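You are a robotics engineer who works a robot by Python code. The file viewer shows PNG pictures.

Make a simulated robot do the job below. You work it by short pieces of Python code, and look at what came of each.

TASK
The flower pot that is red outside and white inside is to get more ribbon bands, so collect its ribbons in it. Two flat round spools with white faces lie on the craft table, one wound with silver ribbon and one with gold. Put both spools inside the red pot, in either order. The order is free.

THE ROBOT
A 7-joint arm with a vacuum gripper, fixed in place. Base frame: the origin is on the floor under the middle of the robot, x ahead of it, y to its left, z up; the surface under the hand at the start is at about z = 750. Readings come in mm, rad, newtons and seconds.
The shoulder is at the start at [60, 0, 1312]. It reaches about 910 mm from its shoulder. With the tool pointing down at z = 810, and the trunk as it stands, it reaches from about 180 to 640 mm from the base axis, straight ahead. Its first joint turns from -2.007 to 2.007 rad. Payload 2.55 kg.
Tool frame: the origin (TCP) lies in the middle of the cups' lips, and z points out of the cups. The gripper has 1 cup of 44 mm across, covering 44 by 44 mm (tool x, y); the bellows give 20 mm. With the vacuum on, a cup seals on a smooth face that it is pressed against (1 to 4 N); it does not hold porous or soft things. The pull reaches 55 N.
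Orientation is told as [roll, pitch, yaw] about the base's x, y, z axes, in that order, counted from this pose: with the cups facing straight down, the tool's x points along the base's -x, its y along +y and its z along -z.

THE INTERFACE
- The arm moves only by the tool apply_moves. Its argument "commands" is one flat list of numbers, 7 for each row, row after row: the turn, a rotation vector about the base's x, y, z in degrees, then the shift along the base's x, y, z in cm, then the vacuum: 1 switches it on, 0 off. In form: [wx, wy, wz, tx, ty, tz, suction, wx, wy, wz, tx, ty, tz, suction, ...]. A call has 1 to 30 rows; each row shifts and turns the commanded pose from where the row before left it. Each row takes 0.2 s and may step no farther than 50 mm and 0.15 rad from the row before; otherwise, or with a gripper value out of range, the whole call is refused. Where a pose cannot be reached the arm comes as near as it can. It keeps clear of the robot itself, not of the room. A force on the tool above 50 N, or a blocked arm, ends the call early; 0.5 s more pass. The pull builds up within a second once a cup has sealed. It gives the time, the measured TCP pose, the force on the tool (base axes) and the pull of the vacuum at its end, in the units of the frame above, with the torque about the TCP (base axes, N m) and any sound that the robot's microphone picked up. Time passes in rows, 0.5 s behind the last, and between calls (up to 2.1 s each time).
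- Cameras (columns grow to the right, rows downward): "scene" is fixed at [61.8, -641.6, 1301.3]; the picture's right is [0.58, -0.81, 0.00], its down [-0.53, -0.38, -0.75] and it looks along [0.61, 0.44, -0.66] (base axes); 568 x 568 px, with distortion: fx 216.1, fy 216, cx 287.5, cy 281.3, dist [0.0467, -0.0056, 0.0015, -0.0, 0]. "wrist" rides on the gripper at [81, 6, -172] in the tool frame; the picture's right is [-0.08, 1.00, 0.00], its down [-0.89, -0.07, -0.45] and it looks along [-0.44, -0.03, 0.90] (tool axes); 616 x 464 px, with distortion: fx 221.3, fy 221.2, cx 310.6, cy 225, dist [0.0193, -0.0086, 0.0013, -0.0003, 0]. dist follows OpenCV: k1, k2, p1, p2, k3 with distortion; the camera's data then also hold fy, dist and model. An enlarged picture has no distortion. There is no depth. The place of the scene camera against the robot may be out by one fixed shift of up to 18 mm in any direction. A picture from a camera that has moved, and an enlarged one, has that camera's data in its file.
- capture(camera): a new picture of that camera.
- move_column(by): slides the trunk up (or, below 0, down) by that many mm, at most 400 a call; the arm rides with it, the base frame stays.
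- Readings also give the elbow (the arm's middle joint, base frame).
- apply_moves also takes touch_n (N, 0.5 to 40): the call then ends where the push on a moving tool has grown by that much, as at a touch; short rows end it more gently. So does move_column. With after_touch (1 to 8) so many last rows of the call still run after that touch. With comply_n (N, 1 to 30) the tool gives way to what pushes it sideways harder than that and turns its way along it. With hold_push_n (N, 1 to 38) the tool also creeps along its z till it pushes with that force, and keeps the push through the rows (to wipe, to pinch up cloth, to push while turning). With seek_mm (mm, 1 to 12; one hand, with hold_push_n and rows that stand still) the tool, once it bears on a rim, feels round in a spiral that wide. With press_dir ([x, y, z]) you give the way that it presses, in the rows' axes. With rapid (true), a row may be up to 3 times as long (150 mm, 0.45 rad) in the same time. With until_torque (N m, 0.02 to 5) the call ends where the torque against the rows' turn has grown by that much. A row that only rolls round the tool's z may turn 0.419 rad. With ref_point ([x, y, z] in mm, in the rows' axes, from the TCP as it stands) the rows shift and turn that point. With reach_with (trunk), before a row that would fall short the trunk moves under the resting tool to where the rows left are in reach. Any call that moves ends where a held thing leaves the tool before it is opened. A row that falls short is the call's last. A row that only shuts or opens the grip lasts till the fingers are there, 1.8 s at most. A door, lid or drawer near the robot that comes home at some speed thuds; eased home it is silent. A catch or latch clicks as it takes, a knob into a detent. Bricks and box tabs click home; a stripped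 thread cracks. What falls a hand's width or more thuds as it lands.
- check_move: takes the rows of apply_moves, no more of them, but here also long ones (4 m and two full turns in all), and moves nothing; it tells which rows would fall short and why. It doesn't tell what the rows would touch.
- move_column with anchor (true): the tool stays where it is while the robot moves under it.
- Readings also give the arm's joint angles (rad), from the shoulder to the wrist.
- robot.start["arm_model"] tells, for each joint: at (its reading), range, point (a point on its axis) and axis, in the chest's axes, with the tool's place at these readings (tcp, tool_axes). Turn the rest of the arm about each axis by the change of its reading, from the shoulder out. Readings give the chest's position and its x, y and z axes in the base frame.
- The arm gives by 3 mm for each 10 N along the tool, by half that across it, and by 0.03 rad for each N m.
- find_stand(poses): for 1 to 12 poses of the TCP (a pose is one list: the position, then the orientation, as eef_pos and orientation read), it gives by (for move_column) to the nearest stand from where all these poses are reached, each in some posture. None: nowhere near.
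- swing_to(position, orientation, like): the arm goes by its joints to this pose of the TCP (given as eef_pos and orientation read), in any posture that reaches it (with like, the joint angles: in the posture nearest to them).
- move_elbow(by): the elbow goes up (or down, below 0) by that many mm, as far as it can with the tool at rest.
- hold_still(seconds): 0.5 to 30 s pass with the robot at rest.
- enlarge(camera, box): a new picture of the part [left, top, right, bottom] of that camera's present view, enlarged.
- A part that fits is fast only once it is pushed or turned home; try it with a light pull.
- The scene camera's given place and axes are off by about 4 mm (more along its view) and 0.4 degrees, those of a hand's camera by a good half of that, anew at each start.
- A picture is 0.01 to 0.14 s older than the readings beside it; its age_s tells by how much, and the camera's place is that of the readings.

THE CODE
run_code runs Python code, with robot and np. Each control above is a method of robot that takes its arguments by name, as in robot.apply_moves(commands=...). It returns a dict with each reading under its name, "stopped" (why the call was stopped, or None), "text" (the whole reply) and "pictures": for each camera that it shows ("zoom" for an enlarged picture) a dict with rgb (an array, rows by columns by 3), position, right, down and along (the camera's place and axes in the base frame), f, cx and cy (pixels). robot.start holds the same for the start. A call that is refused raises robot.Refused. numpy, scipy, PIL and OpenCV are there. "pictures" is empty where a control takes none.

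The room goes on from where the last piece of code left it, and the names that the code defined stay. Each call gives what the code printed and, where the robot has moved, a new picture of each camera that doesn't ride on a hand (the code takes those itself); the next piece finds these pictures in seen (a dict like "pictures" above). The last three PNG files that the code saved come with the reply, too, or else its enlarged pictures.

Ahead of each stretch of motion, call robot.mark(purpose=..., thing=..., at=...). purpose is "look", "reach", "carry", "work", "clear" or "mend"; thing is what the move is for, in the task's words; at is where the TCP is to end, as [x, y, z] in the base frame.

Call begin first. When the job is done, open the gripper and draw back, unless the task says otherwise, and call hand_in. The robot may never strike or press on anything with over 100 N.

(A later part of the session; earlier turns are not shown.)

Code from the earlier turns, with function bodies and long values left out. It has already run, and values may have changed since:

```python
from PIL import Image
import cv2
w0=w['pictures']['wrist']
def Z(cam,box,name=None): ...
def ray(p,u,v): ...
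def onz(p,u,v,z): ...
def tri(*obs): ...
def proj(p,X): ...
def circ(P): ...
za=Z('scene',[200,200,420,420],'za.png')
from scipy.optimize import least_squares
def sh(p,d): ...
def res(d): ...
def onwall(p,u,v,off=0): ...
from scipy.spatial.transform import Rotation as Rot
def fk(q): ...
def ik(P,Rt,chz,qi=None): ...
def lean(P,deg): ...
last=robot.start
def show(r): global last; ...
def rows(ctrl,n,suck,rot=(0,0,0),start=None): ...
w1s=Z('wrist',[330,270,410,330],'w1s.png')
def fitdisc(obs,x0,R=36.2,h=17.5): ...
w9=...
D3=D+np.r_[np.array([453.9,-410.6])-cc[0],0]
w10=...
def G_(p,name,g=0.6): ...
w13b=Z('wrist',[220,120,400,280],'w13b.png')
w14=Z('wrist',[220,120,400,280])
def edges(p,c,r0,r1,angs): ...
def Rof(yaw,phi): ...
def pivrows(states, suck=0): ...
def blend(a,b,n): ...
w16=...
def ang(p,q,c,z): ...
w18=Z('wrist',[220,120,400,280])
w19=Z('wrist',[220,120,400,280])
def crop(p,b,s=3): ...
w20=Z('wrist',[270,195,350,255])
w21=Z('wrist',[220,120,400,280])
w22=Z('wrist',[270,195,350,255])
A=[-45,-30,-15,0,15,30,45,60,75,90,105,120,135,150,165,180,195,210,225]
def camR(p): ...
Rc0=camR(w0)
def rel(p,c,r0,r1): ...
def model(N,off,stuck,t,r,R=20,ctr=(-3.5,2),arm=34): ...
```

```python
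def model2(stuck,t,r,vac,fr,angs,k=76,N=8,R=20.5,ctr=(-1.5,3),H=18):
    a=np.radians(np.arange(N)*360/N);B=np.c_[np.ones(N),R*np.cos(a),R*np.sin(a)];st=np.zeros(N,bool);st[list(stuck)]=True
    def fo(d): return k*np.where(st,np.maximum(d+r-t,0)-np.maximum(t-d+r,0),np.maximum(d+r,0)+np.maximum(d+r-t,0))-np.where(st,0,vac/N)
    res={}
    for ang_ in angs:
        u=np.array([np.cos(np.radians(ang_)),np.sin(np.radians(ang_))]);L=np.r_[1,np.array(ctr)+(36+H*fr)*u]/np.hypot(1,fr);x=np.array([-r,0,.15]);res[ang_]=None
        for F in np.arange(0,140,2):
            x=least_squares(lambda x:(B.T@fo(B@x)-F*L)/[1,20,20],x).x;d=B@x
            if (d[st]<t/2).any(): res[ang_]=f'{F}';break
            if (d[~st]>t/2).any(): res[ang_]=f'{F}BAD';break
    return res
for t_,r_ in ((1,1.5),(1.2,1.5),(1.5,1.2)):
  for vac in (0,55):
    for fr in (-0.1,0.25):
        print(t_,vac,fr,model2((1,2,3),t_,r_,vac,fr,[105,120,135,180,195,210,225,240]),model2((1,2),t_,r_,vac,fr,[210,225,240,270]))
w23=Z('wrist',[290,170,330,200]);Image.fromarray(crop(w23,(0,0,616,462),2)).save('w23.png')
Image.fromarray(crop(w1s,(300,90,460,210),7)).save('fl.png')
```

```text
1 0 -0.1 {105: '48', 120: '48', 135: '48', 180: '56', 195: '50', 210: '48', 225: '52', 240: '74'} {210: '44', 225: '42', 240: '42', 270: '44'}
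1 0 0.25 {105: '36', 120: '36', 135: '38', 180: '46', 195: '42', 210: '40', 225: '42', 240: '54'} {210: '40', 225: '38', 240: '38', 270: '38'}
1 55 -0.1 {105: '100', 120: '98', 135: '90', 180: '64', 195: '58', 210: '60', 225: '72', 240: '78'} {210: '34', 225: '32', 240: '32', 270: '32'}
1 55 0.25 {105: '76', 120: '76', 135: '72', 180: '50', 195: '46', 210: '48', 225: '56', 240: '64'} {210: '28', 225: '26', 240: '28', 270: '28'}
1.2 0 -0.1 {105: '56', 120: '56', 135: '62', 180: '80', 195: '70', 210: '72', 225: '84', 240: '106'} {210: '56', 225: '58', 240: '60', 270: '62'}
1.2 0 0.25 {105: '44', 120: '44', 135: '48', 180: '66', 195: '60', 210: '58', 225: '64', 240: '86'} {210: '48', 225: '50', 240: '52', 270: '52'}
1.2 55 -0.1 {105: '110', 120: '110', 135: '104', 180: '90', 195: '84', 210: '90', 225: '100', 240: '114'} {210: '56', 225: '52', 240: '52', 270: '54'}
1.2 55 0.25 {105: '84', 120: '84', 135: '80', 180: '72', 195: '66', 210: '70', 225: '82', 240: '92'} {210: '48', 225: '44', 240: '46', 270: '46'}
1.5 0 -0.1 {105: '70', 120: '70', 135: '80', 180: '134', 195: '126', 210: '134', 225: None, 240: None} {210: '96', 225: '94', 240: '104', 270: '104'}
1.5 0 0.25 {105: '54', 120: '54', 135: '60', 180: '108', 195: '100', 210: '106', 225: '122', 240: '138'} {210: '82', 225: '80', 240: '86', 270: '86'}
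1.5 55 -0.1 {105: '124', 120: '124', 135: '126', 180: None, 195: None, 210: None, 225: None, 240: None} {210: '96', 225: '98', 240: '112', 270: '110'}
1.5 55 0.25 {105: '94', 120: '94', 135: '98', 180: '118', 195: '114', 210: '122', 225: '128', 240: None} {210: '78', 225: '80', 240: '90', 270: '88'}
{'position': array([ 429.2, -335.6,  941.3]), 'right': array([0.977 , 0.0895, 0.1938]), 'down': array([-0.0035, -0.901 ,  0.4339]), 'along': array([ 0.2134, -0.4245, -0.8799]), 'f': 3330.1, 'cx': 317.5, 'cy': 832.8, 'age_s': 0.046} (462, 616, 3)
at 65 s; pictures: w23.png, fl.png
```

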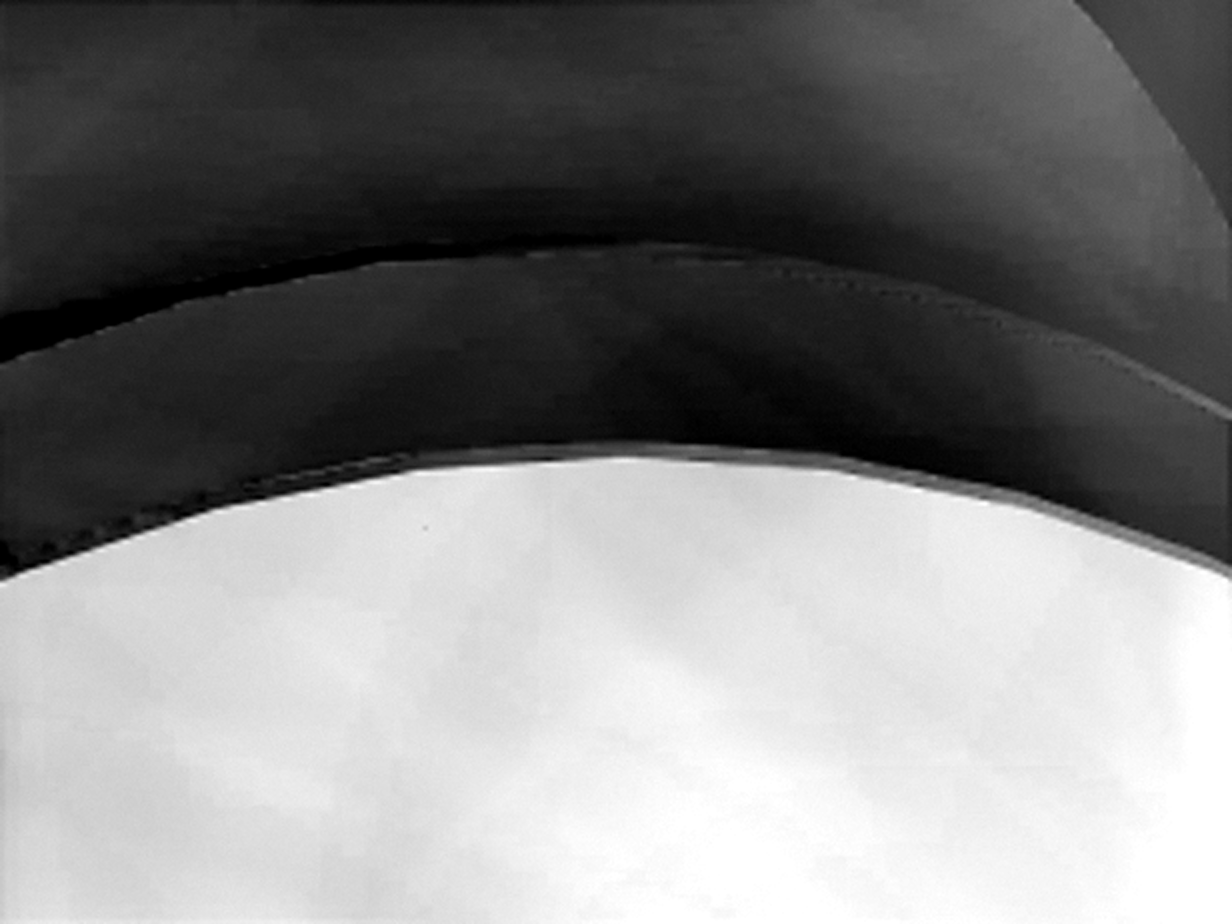

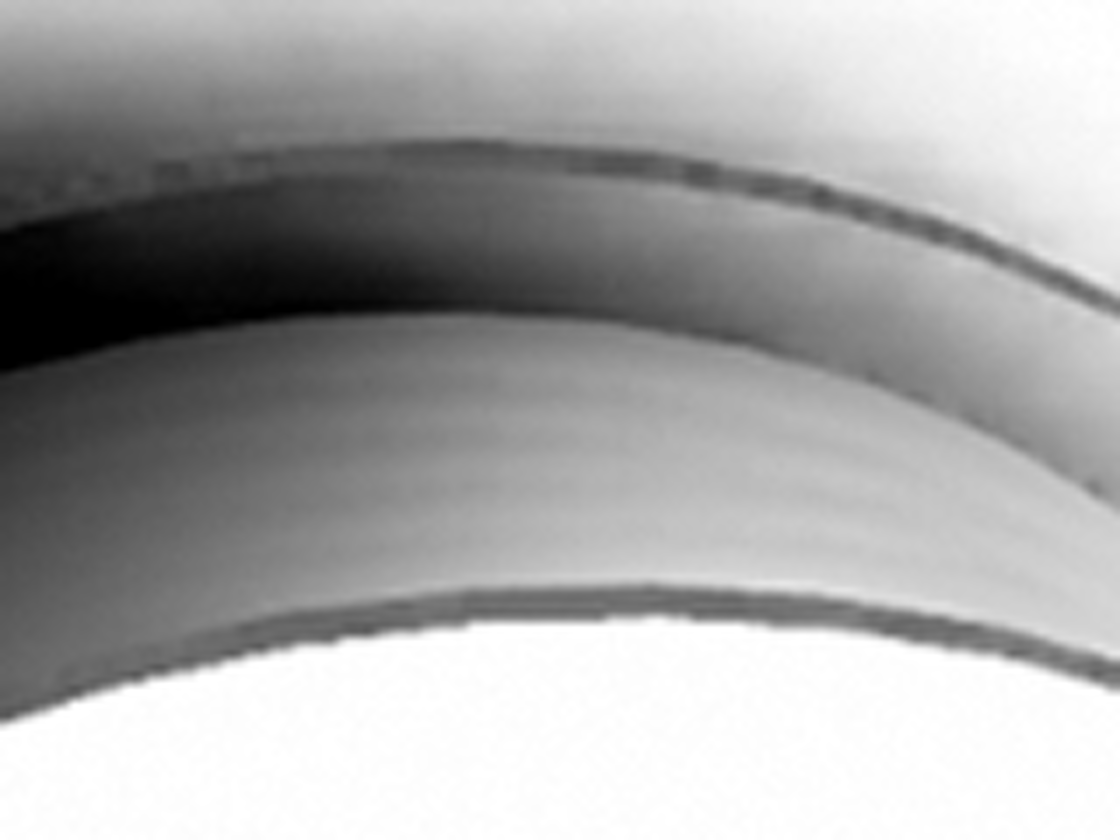

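```python
def Rtilt(yaw,tx,ty):
    top=np.array([tx,ty,np.sqrt(1-tx*tx-ty*ty)]);ax=np.cross([0,0,1],top);s=np.linalg.norm(ax)
    return Rot.from_euler('z',yaw,degrees=True)*Rot.from_rotvec(ax/max(s,1e-9)*np.arcsin(s))
Rcur=Rof(-80,12);Rn=Rtilt(-80,-0.35,-0.14)
rv2=np.degrees((Rn*Rcur.inv()).as_rotvec());ref=Rcur.apply([0,0,38.]);print(rv2,ref)
ds=np.diff((1-np.cos(np.pi*np.linspace(0,1,9)))/2);up=[.4,.4,.3,0,0,0,0,0]
c=[];cc=[];Rk=Rcur
for s,u in zip(ds,up):
    R2=Rot.from_rotvec(np.radians(rv2*s))*Rk;dp=(Rk.apply([0,0,38.])-R2.apply([0,0,38.]))/10+[0,0,u];Rk=R2
    c+=[*map(float,rv2*s),*map(float,dp),0]
t=robot.check_move(commands=c+[0,0,0,.5,-.5,-2,0])['text'];print(t)
if 'every row' in t:
    robot.mark(purpose='mend',thing='spool with silver ribbon',at=[470,-427,779])
    show(robot.apply_moves(commands=c));Rcur=Rn
    w24=Z('wrist',[220,120,400,280]);G_(w24,'w24.png',0.55)
    s24=Z('scene',[255,262,335,342]);G_(s24,'s24.png',0.6)
```

```text
[-20.75749133   0.04257     -2.14777837] [-7.78061571 -1.37193248 37.16960883]
every row is in reach
clock: 66.8
eef_pos: [466.6, -423.6, 776.7]
orientation: [0.148, -0.353, -1.421]
contact_force: [-1.5, 0.1, 11.4]
wrist_torque: [0.4, 0.36, 0.02]
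pull: 0.0
joint angles: [0.763, 1.042, 0.456, 1.1, -0.485, 0.195, 1.091]
elbow: [274.6, -204.9, 1281.4]
joints allow a turn about the tool's z of: [2.094, -4.363]
trunk travel left (down, up): [-779.0, 211.0]
chest position: [-1.6, 1.4, 1228.4]
chest axes: [[1.0, -0.0001, 0.0001], [0.0001, 1.0, -0.0004], [-0.0001, 0.0004, 1.0]]
{'position': array([ 428.2, -292.3,  909.4]), 'right': array([0.9782, 0.1247, 0.1657]), 'down': array([-0.031 , -0.702 ,  0.7115]), 'along': array([ 0.205 , -0.7012, -0.6828]), 'f': 640.1, 'cx': 309.5, 'cy': 303.1, 'age_s': 0.045} (462, 616, 3)
{'position': array([  61.8, -641.6, 1301.3]), 'right': array([ 0.5835, -0.8121,  0.    ]), 'down': array([-0.5341, -0.3837, -0.7533]), 'along': array([ 0.6118,  0.4396, -0.6577]), 'f': 1537.2, 'cx': 230.9, 'cy': 137.8, 'age_s': 0.058} (568, 568, 3)
at 67 s; pictures: scene, w24.png, s24.png
```

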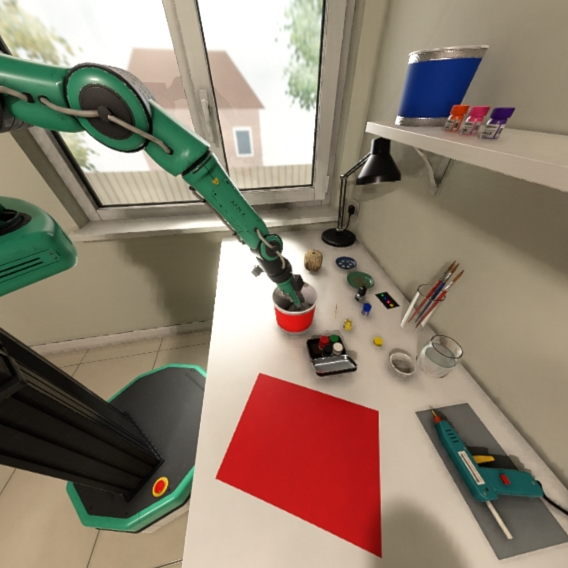

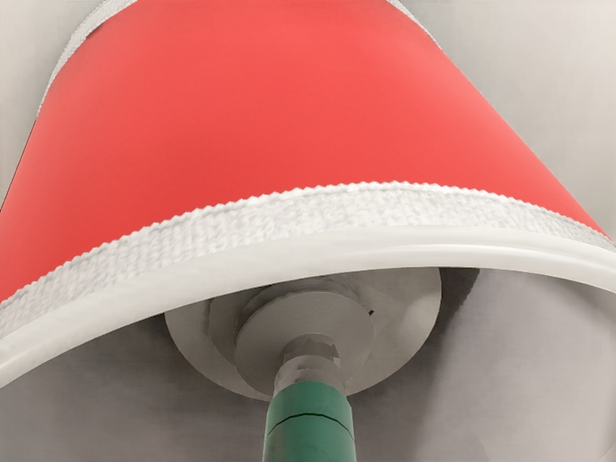

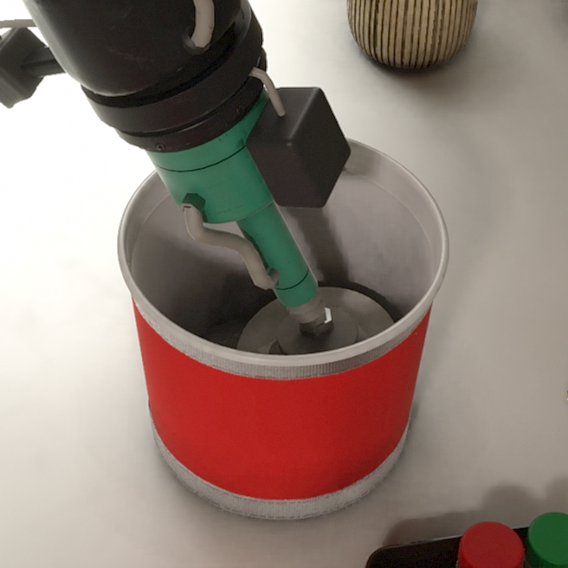

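```python
robot.mark(purpose='mend',thing='spool with silver ribbon',at=[470,-427,774])
show(robot.apply_moves(commands=[0,0,0,0.015,-0.015,-0.14,0]*20,touch_n=30))
w25=Z('wrist',[220,120,400,280]);G_(w25,'w25.png',0.55)
s25=Z('scene',[255,262,335,342]);G_(s25,'s25.png',0.6)
```

```text
clock: 70.6
eef_pos: [474.0, -425.2, 775.3]
orientation: [0.171, -0.344, -1.426]
contact_force: [-0.4, 1.6, 6.4]
wrist_torque: [0.19, 0.09, 0.02]
pull: 0.0
joint angles: [0.77, 1.084, 0.393, 1.117, -0.377, 0.185, 0.986]
elbow: [276.4, -207.3, 1276.7]
joints allow a turn about the tool's z of: [2.094, -4.189]
trunk travel left (down, up): [-779.0, 211.0]
chest position: [0.7, 0.4, 1226.2]
chest axes: [[1.0, 0.0003, -0.0003], [-0.0003, 1.0, -0.0003], [0.0003, 0.0003, 1.0]]
stopped in row 16: the force on the tool changed by as much as was asked; the commanded pose now lies on the row's line, as far along as the tool got
{'position': array([ 430.8, -297. ,  907.6]), 'right': array([0.9746, 0.1251, 0.1859]), 'down': array([-0.0425, -0.7111,  0.7017]), 'along': array([ 0.2201, -0.6918, -0.6878]), 'f': 640.1, 'cx': 309.5, 'cy': 303.1, 'age_s': 0.028} (462, 616, 3)
{'position': array([  61.8, -641.6, 1301.3]), 'right': array([ 0.5835, -0.8121,  0.    ]), 'down': array([-0.5341, -0.3837, -0.7533]), 'along': array([ 0.6118,  0.4396, -0.6577]), 'f': 1537.2, 'cx': 230.9, 'cy': 137.8, 'age_s': 0.074} (568, 568, 3)
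at 71 s; pictures: scene, w25.png, s25.png
```

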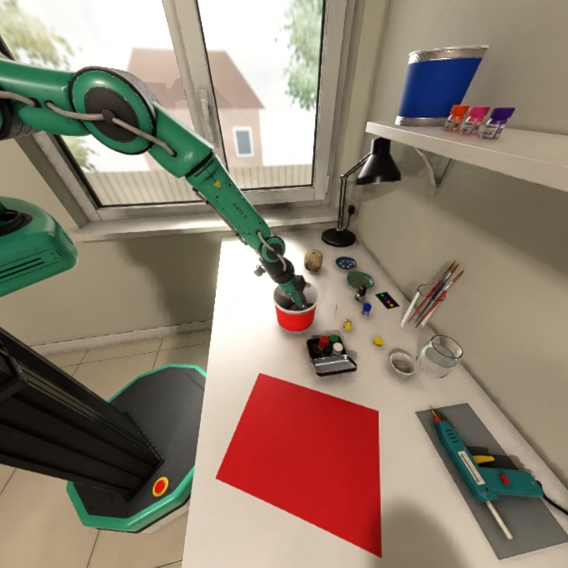

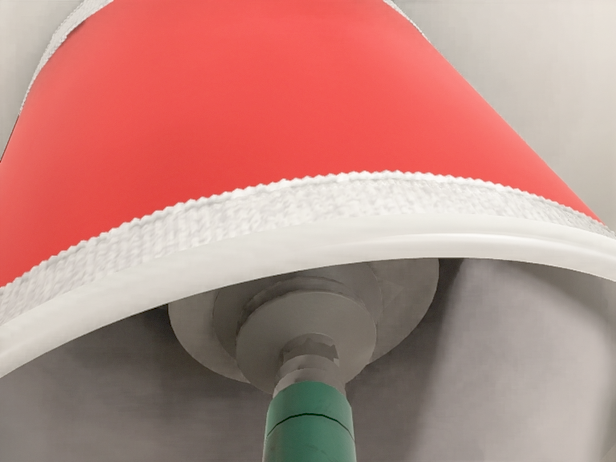

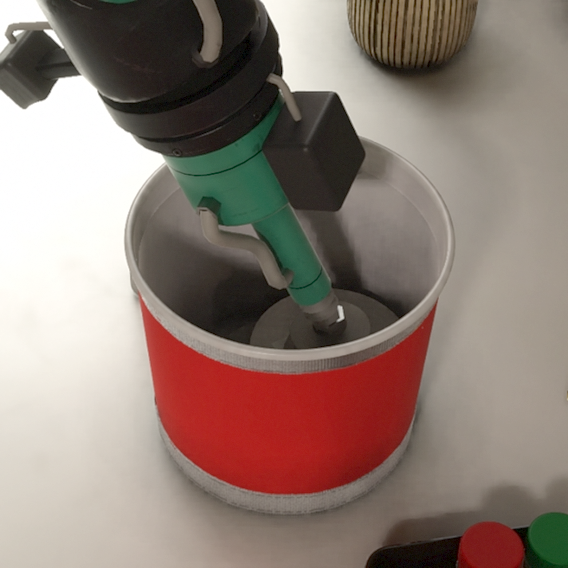

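```python
w26=Z('wrist',[262,200,358,262]);Image.fromarray(np.clip(255*(w26['rgb']/110.)**0.8,0,255).astype(np.uint8)).save('w26.png')
s26=Z('scene',[283,290,319,326]);Image.fromarray(np.clip(255*(s26['rgb']/130.)**0.8,0,255).astype(np.uint8)).save('s26.png')
```

```text
{'position': array([ 430.8, -297. ,  907.6]), 'right': array([0.9746, 0.1251, 0.1859]), 'down': array([-0.0425, -0.7111,  0.7017]), 'along': array([ 0.2201, -0.6918, -0.6878]), 'f': 1422.1, 'cx': 311.8, 'cy': 192.2, 'age_s': 0.028} (462, 616, 3)
{'position': array([  61.8, -641.6, 1301.3]), 'right': array([ 0.5835, -0.8121,  0.    ]), 'down': array([-0.5341, -0.3837, -0.7533]), 'along': array([ 0.6118,  0.4396, -0.6577]), 'f': 3408.7, 'cx': 71.4, 'cy': -136.4, 'age_s': 0.074} (568, 568, 3)
at 71 s; pictures: w26.png, s26.png
```

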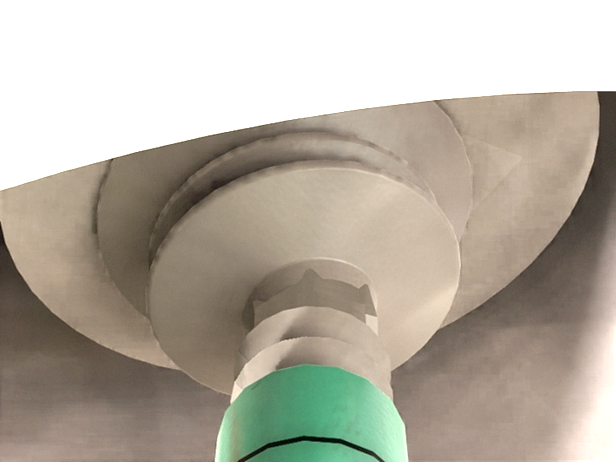

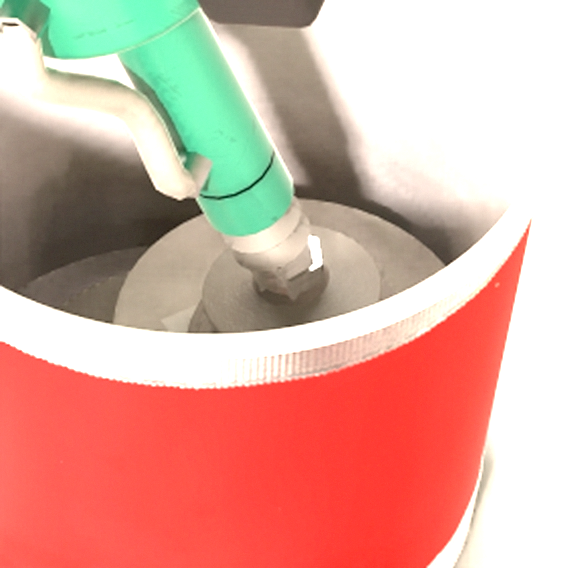

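```python
robot.mark(purpose='clear',thing='spool with silver ribbon',at=[460,-404,840])
top=Rcur.apply([0,0,1.]);Rn=Rof(-80,0);rv3=np.degrees((Rn*Rcur.inv()).as_rotvec())
c=[]
for d_ in (.4,.7,.8,.9): c+=[0,0,0,*map(float,top*d_),0]
rest=(np.array([460,-404,840])-(np.array(last['eef_pos'])+28*top))/10
for s in (.22,.26,.26,.18,.08): c+=[*map(float,rv3*s),*map(float,rest*s),0]
show(robot.apply_moves(commands=c));Rcur=Rn
w27=Z('wrist',[220,120,400,280]);G_(w27,'w27.png',0.55)
s27=Z('scene',[265,272,335,342]);G_(s27,'s27.png',0.6)
```

```text
clock: 72.9
eef_pos: [459.7, -406.9, 836.0]
orientation: [0.017, 0.01, -1.4]
contact_force: [-0.4, -0.3, 1.4]
wrist_torque: [0.04, -0.01, 0.02]
pull: 0.0
joint angles: [0.803, 1.19, 0.127, 0.969, 0.028, 0.855, 0.578]
elbow: [274.3, -216.7, 1288.0]
joints allow a turn about the tool's z of: [2.443, -3.491]
trunk travel left (down, up): [-779.0, 211.0]
chest position: [1.7, -1.8, 1226.0]
chest axes: [[1.0, 0.0, -0.0009], [0.0, 1.0, 0.0006], [0.0009, -0.0006, 1.0]]
{'position': array([ 450.3, -328.6, 1010.3]), 'right': array([0.9958, 0.0901, 0.0161]), 'down': array([ 0.0742, -0.898 ,  0.4338]), 'along': array([ 0.0537, -0.4308, -0.9008]), 'f': 640.1, 'cx': 309.5, 'cy': 303.1, 'age_s': 0.027} (462, 616, 3)
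{'position': array([  61.8, -641.6, 1301.3]), 'right': array([ 0.5835, -0.8121,  0.    ]), 'down': array([-0.5341, -0.3837, -0.7533]), 'along': array([ 0.6118,  0.4396, -0.6577]), 'f': 1756.8, 'cx': 182.7, 'cy': 76.1, 'age_s': 0.04} (568, 568, 3)
at 73 s; pictures: scene, w27.png, s27.png
```

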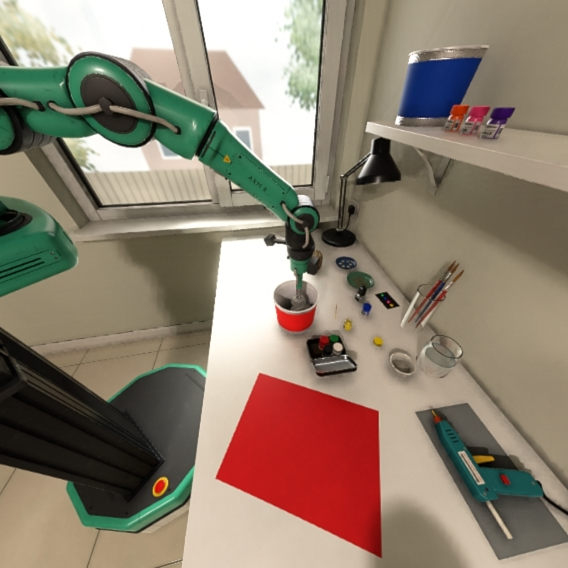

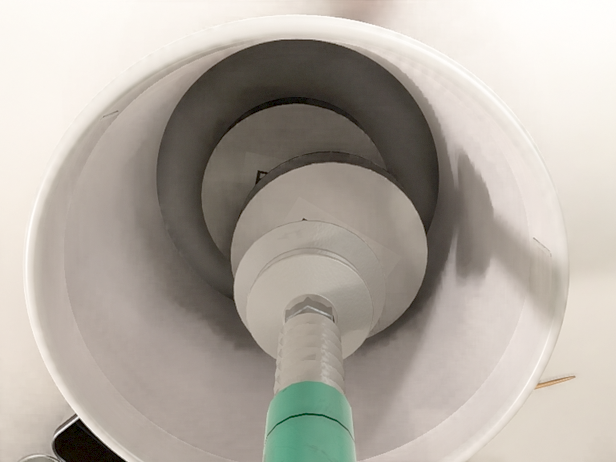

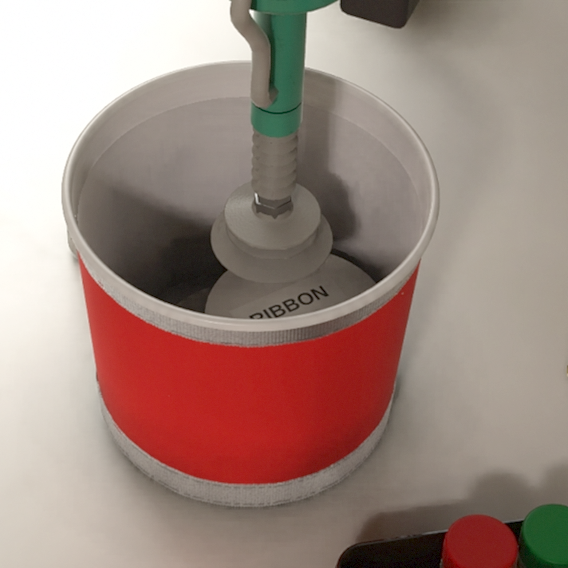

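```python
robot.mark(purpose='clear',thing='red flower pot',at=[410,-380,990])
c,Q=rows([[458,-402,920],[410,-380,990]],9,0)
t=robot.check_move(commands=c)['text'];print(t)
if 'every row' in t: show(robot.apply_moves(commands=c))
w28=Z('wrist',[270,130,420,250]);G_(w28,'w28.png',0.6)
s28=Z('scene',[200,200,420,420]);Image.fromarray(np.hstack([za['rgb'],s28['rgb']])).save('cmp.png')
s29=Z('scene',[265,272,335,342]);G_(s29,'s29.png',0.7)
```

```text
every row is in reach
clock: 75.1
eef_pos: [410.2, -378.1, 988.9]
orientation: [0.019, 0.009, -1.4]
contact_force: [-0.2, 0.2, 0.1]
wrist_torque: [-0.03, 0.01, 0.01]
pull: 0.1
joint angles: [0.836, 0.682, 0.173, 1.361, 0.026, 0.923, 0.548]
elbow: [222.4, -176.8, 1425.0]
joints allow a turn about the tool's z of: [2.443, -3.491]
trunk travel left (down, up): [-779.0, 211.0]
chest position: [1.4, -1.8, 1226.0]
chest axes: [[1.0, 0.0, -0.0007], [0.0, 1.0, 0.0005], [0.0007, -0.0005, 1.0]]
{'position': array([ 399.5, -301.5, 1162.5]), 'right': array([0.9958, 0.0902, 0.0171]), 'down': array([ 0.0739, -0.8977,  0.4343]), 'along': array([ 0.0545, -0.4312, -0.9006]), 'f': 853.3, 'cx': 176.0, 'cy': 365.6, 'age_s': 0.026} (462, 616, 3)
{'position': array([  61.8, -641.6, 1301.3]), 'right': array([ 0.5835, -0.8121,  0.    ]), 'down': array([-0.5341, -0.3837, -0.7533]), 'along': array([ 0.6118,  0.4396, -0.6577]), 'f': 565.5, 'cx': 226.9, 'cy': 211.9, 'age_s': 0.039} (568, 568, 3)
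{'position': array([  61.8, -641.6, 1301.3]), 'right': array([ 0.5835, -0.8121,  0.    ]), 'down': array([-0.5341, -0.3837, -0.7533]), 'along': array([ 0.6118,  0.4396, -0.6577]), 'f': 1756.8, 'cx': 182.7, 'cy': 76.1, 'age_s': 0.039} (568, 568, 3)
at 75 s; pictures: scene, w28.png, cmp.png, s29.png
```

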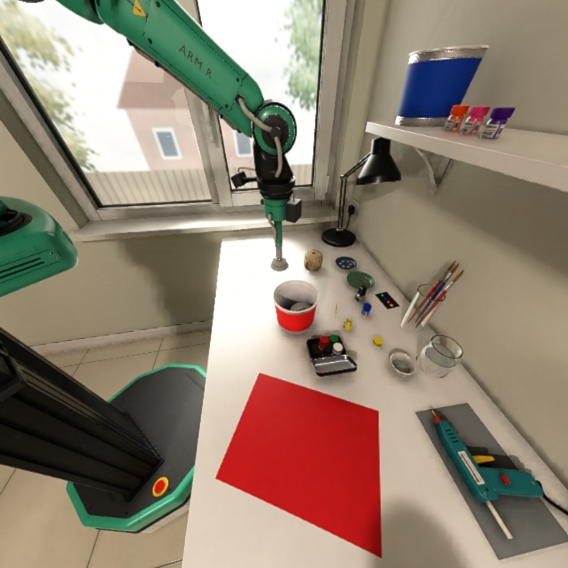

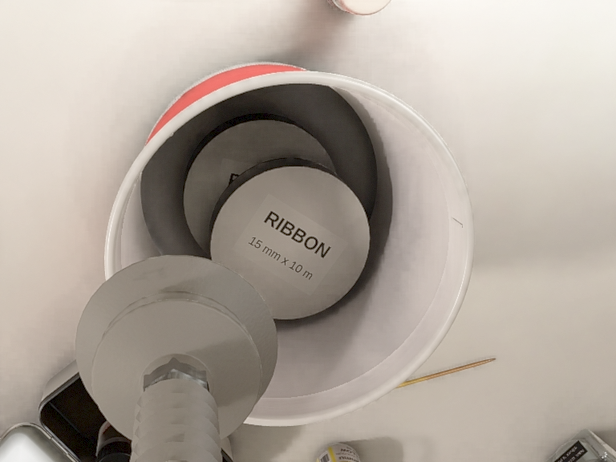

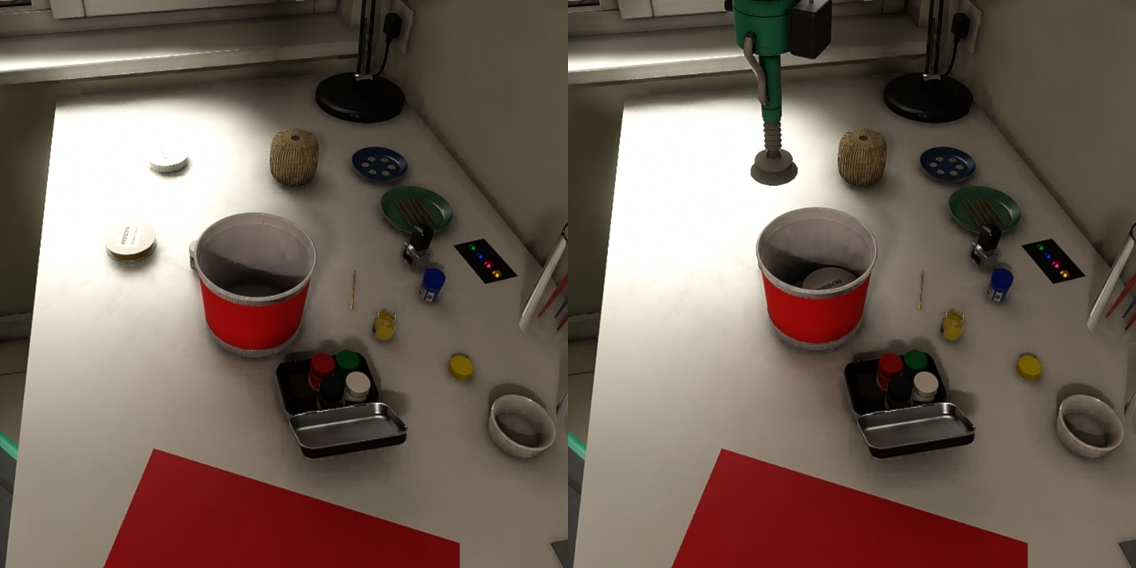

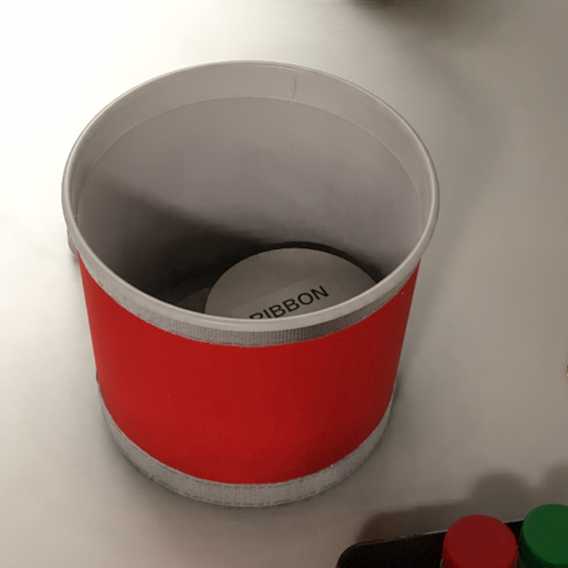

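```python
S29=sh(s29,D3)
pc=circ([onz(S29,*q,865) for q in [(62,195),(85,125),(150,77),(240,60),(330,75),(400,120),(439,200),(418,263),(360,309),(260,331),(170,316),(100,270)]])
print(pc,'shift',np.linalg.norm(pc[0]-[452.2,-410.5]).round(1),'seam',ang(S29,(295,85),pc[0],857),'was 24.1')
w30=robot.capture(camera='wrist')['pictures']['wrist'];Image.fromarray(w30['rgb']).save('w30.png');print('jar expected at',proj(w30,[484,-302.5,788]))
```

```text
(array([ 454.2, -400. ]), np.float64(68.1), 0.76) shift 10.7 seam (18.4, 66.1) was 24.1
jar expected at [[360.9382525  124.27849356]]
at 75 s; pictures: w30.png
```

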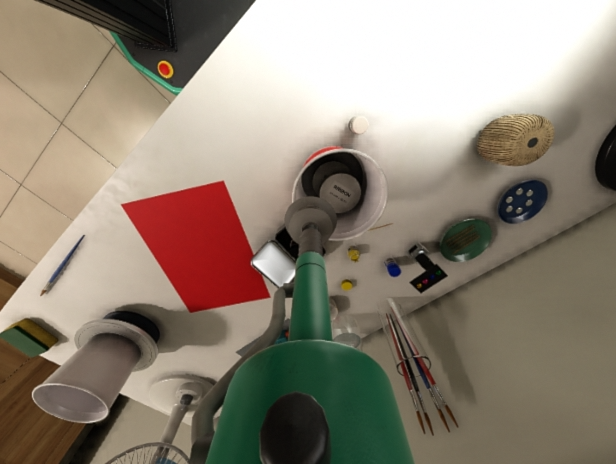

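Request:
hand_in()

```text
Handed in.
```

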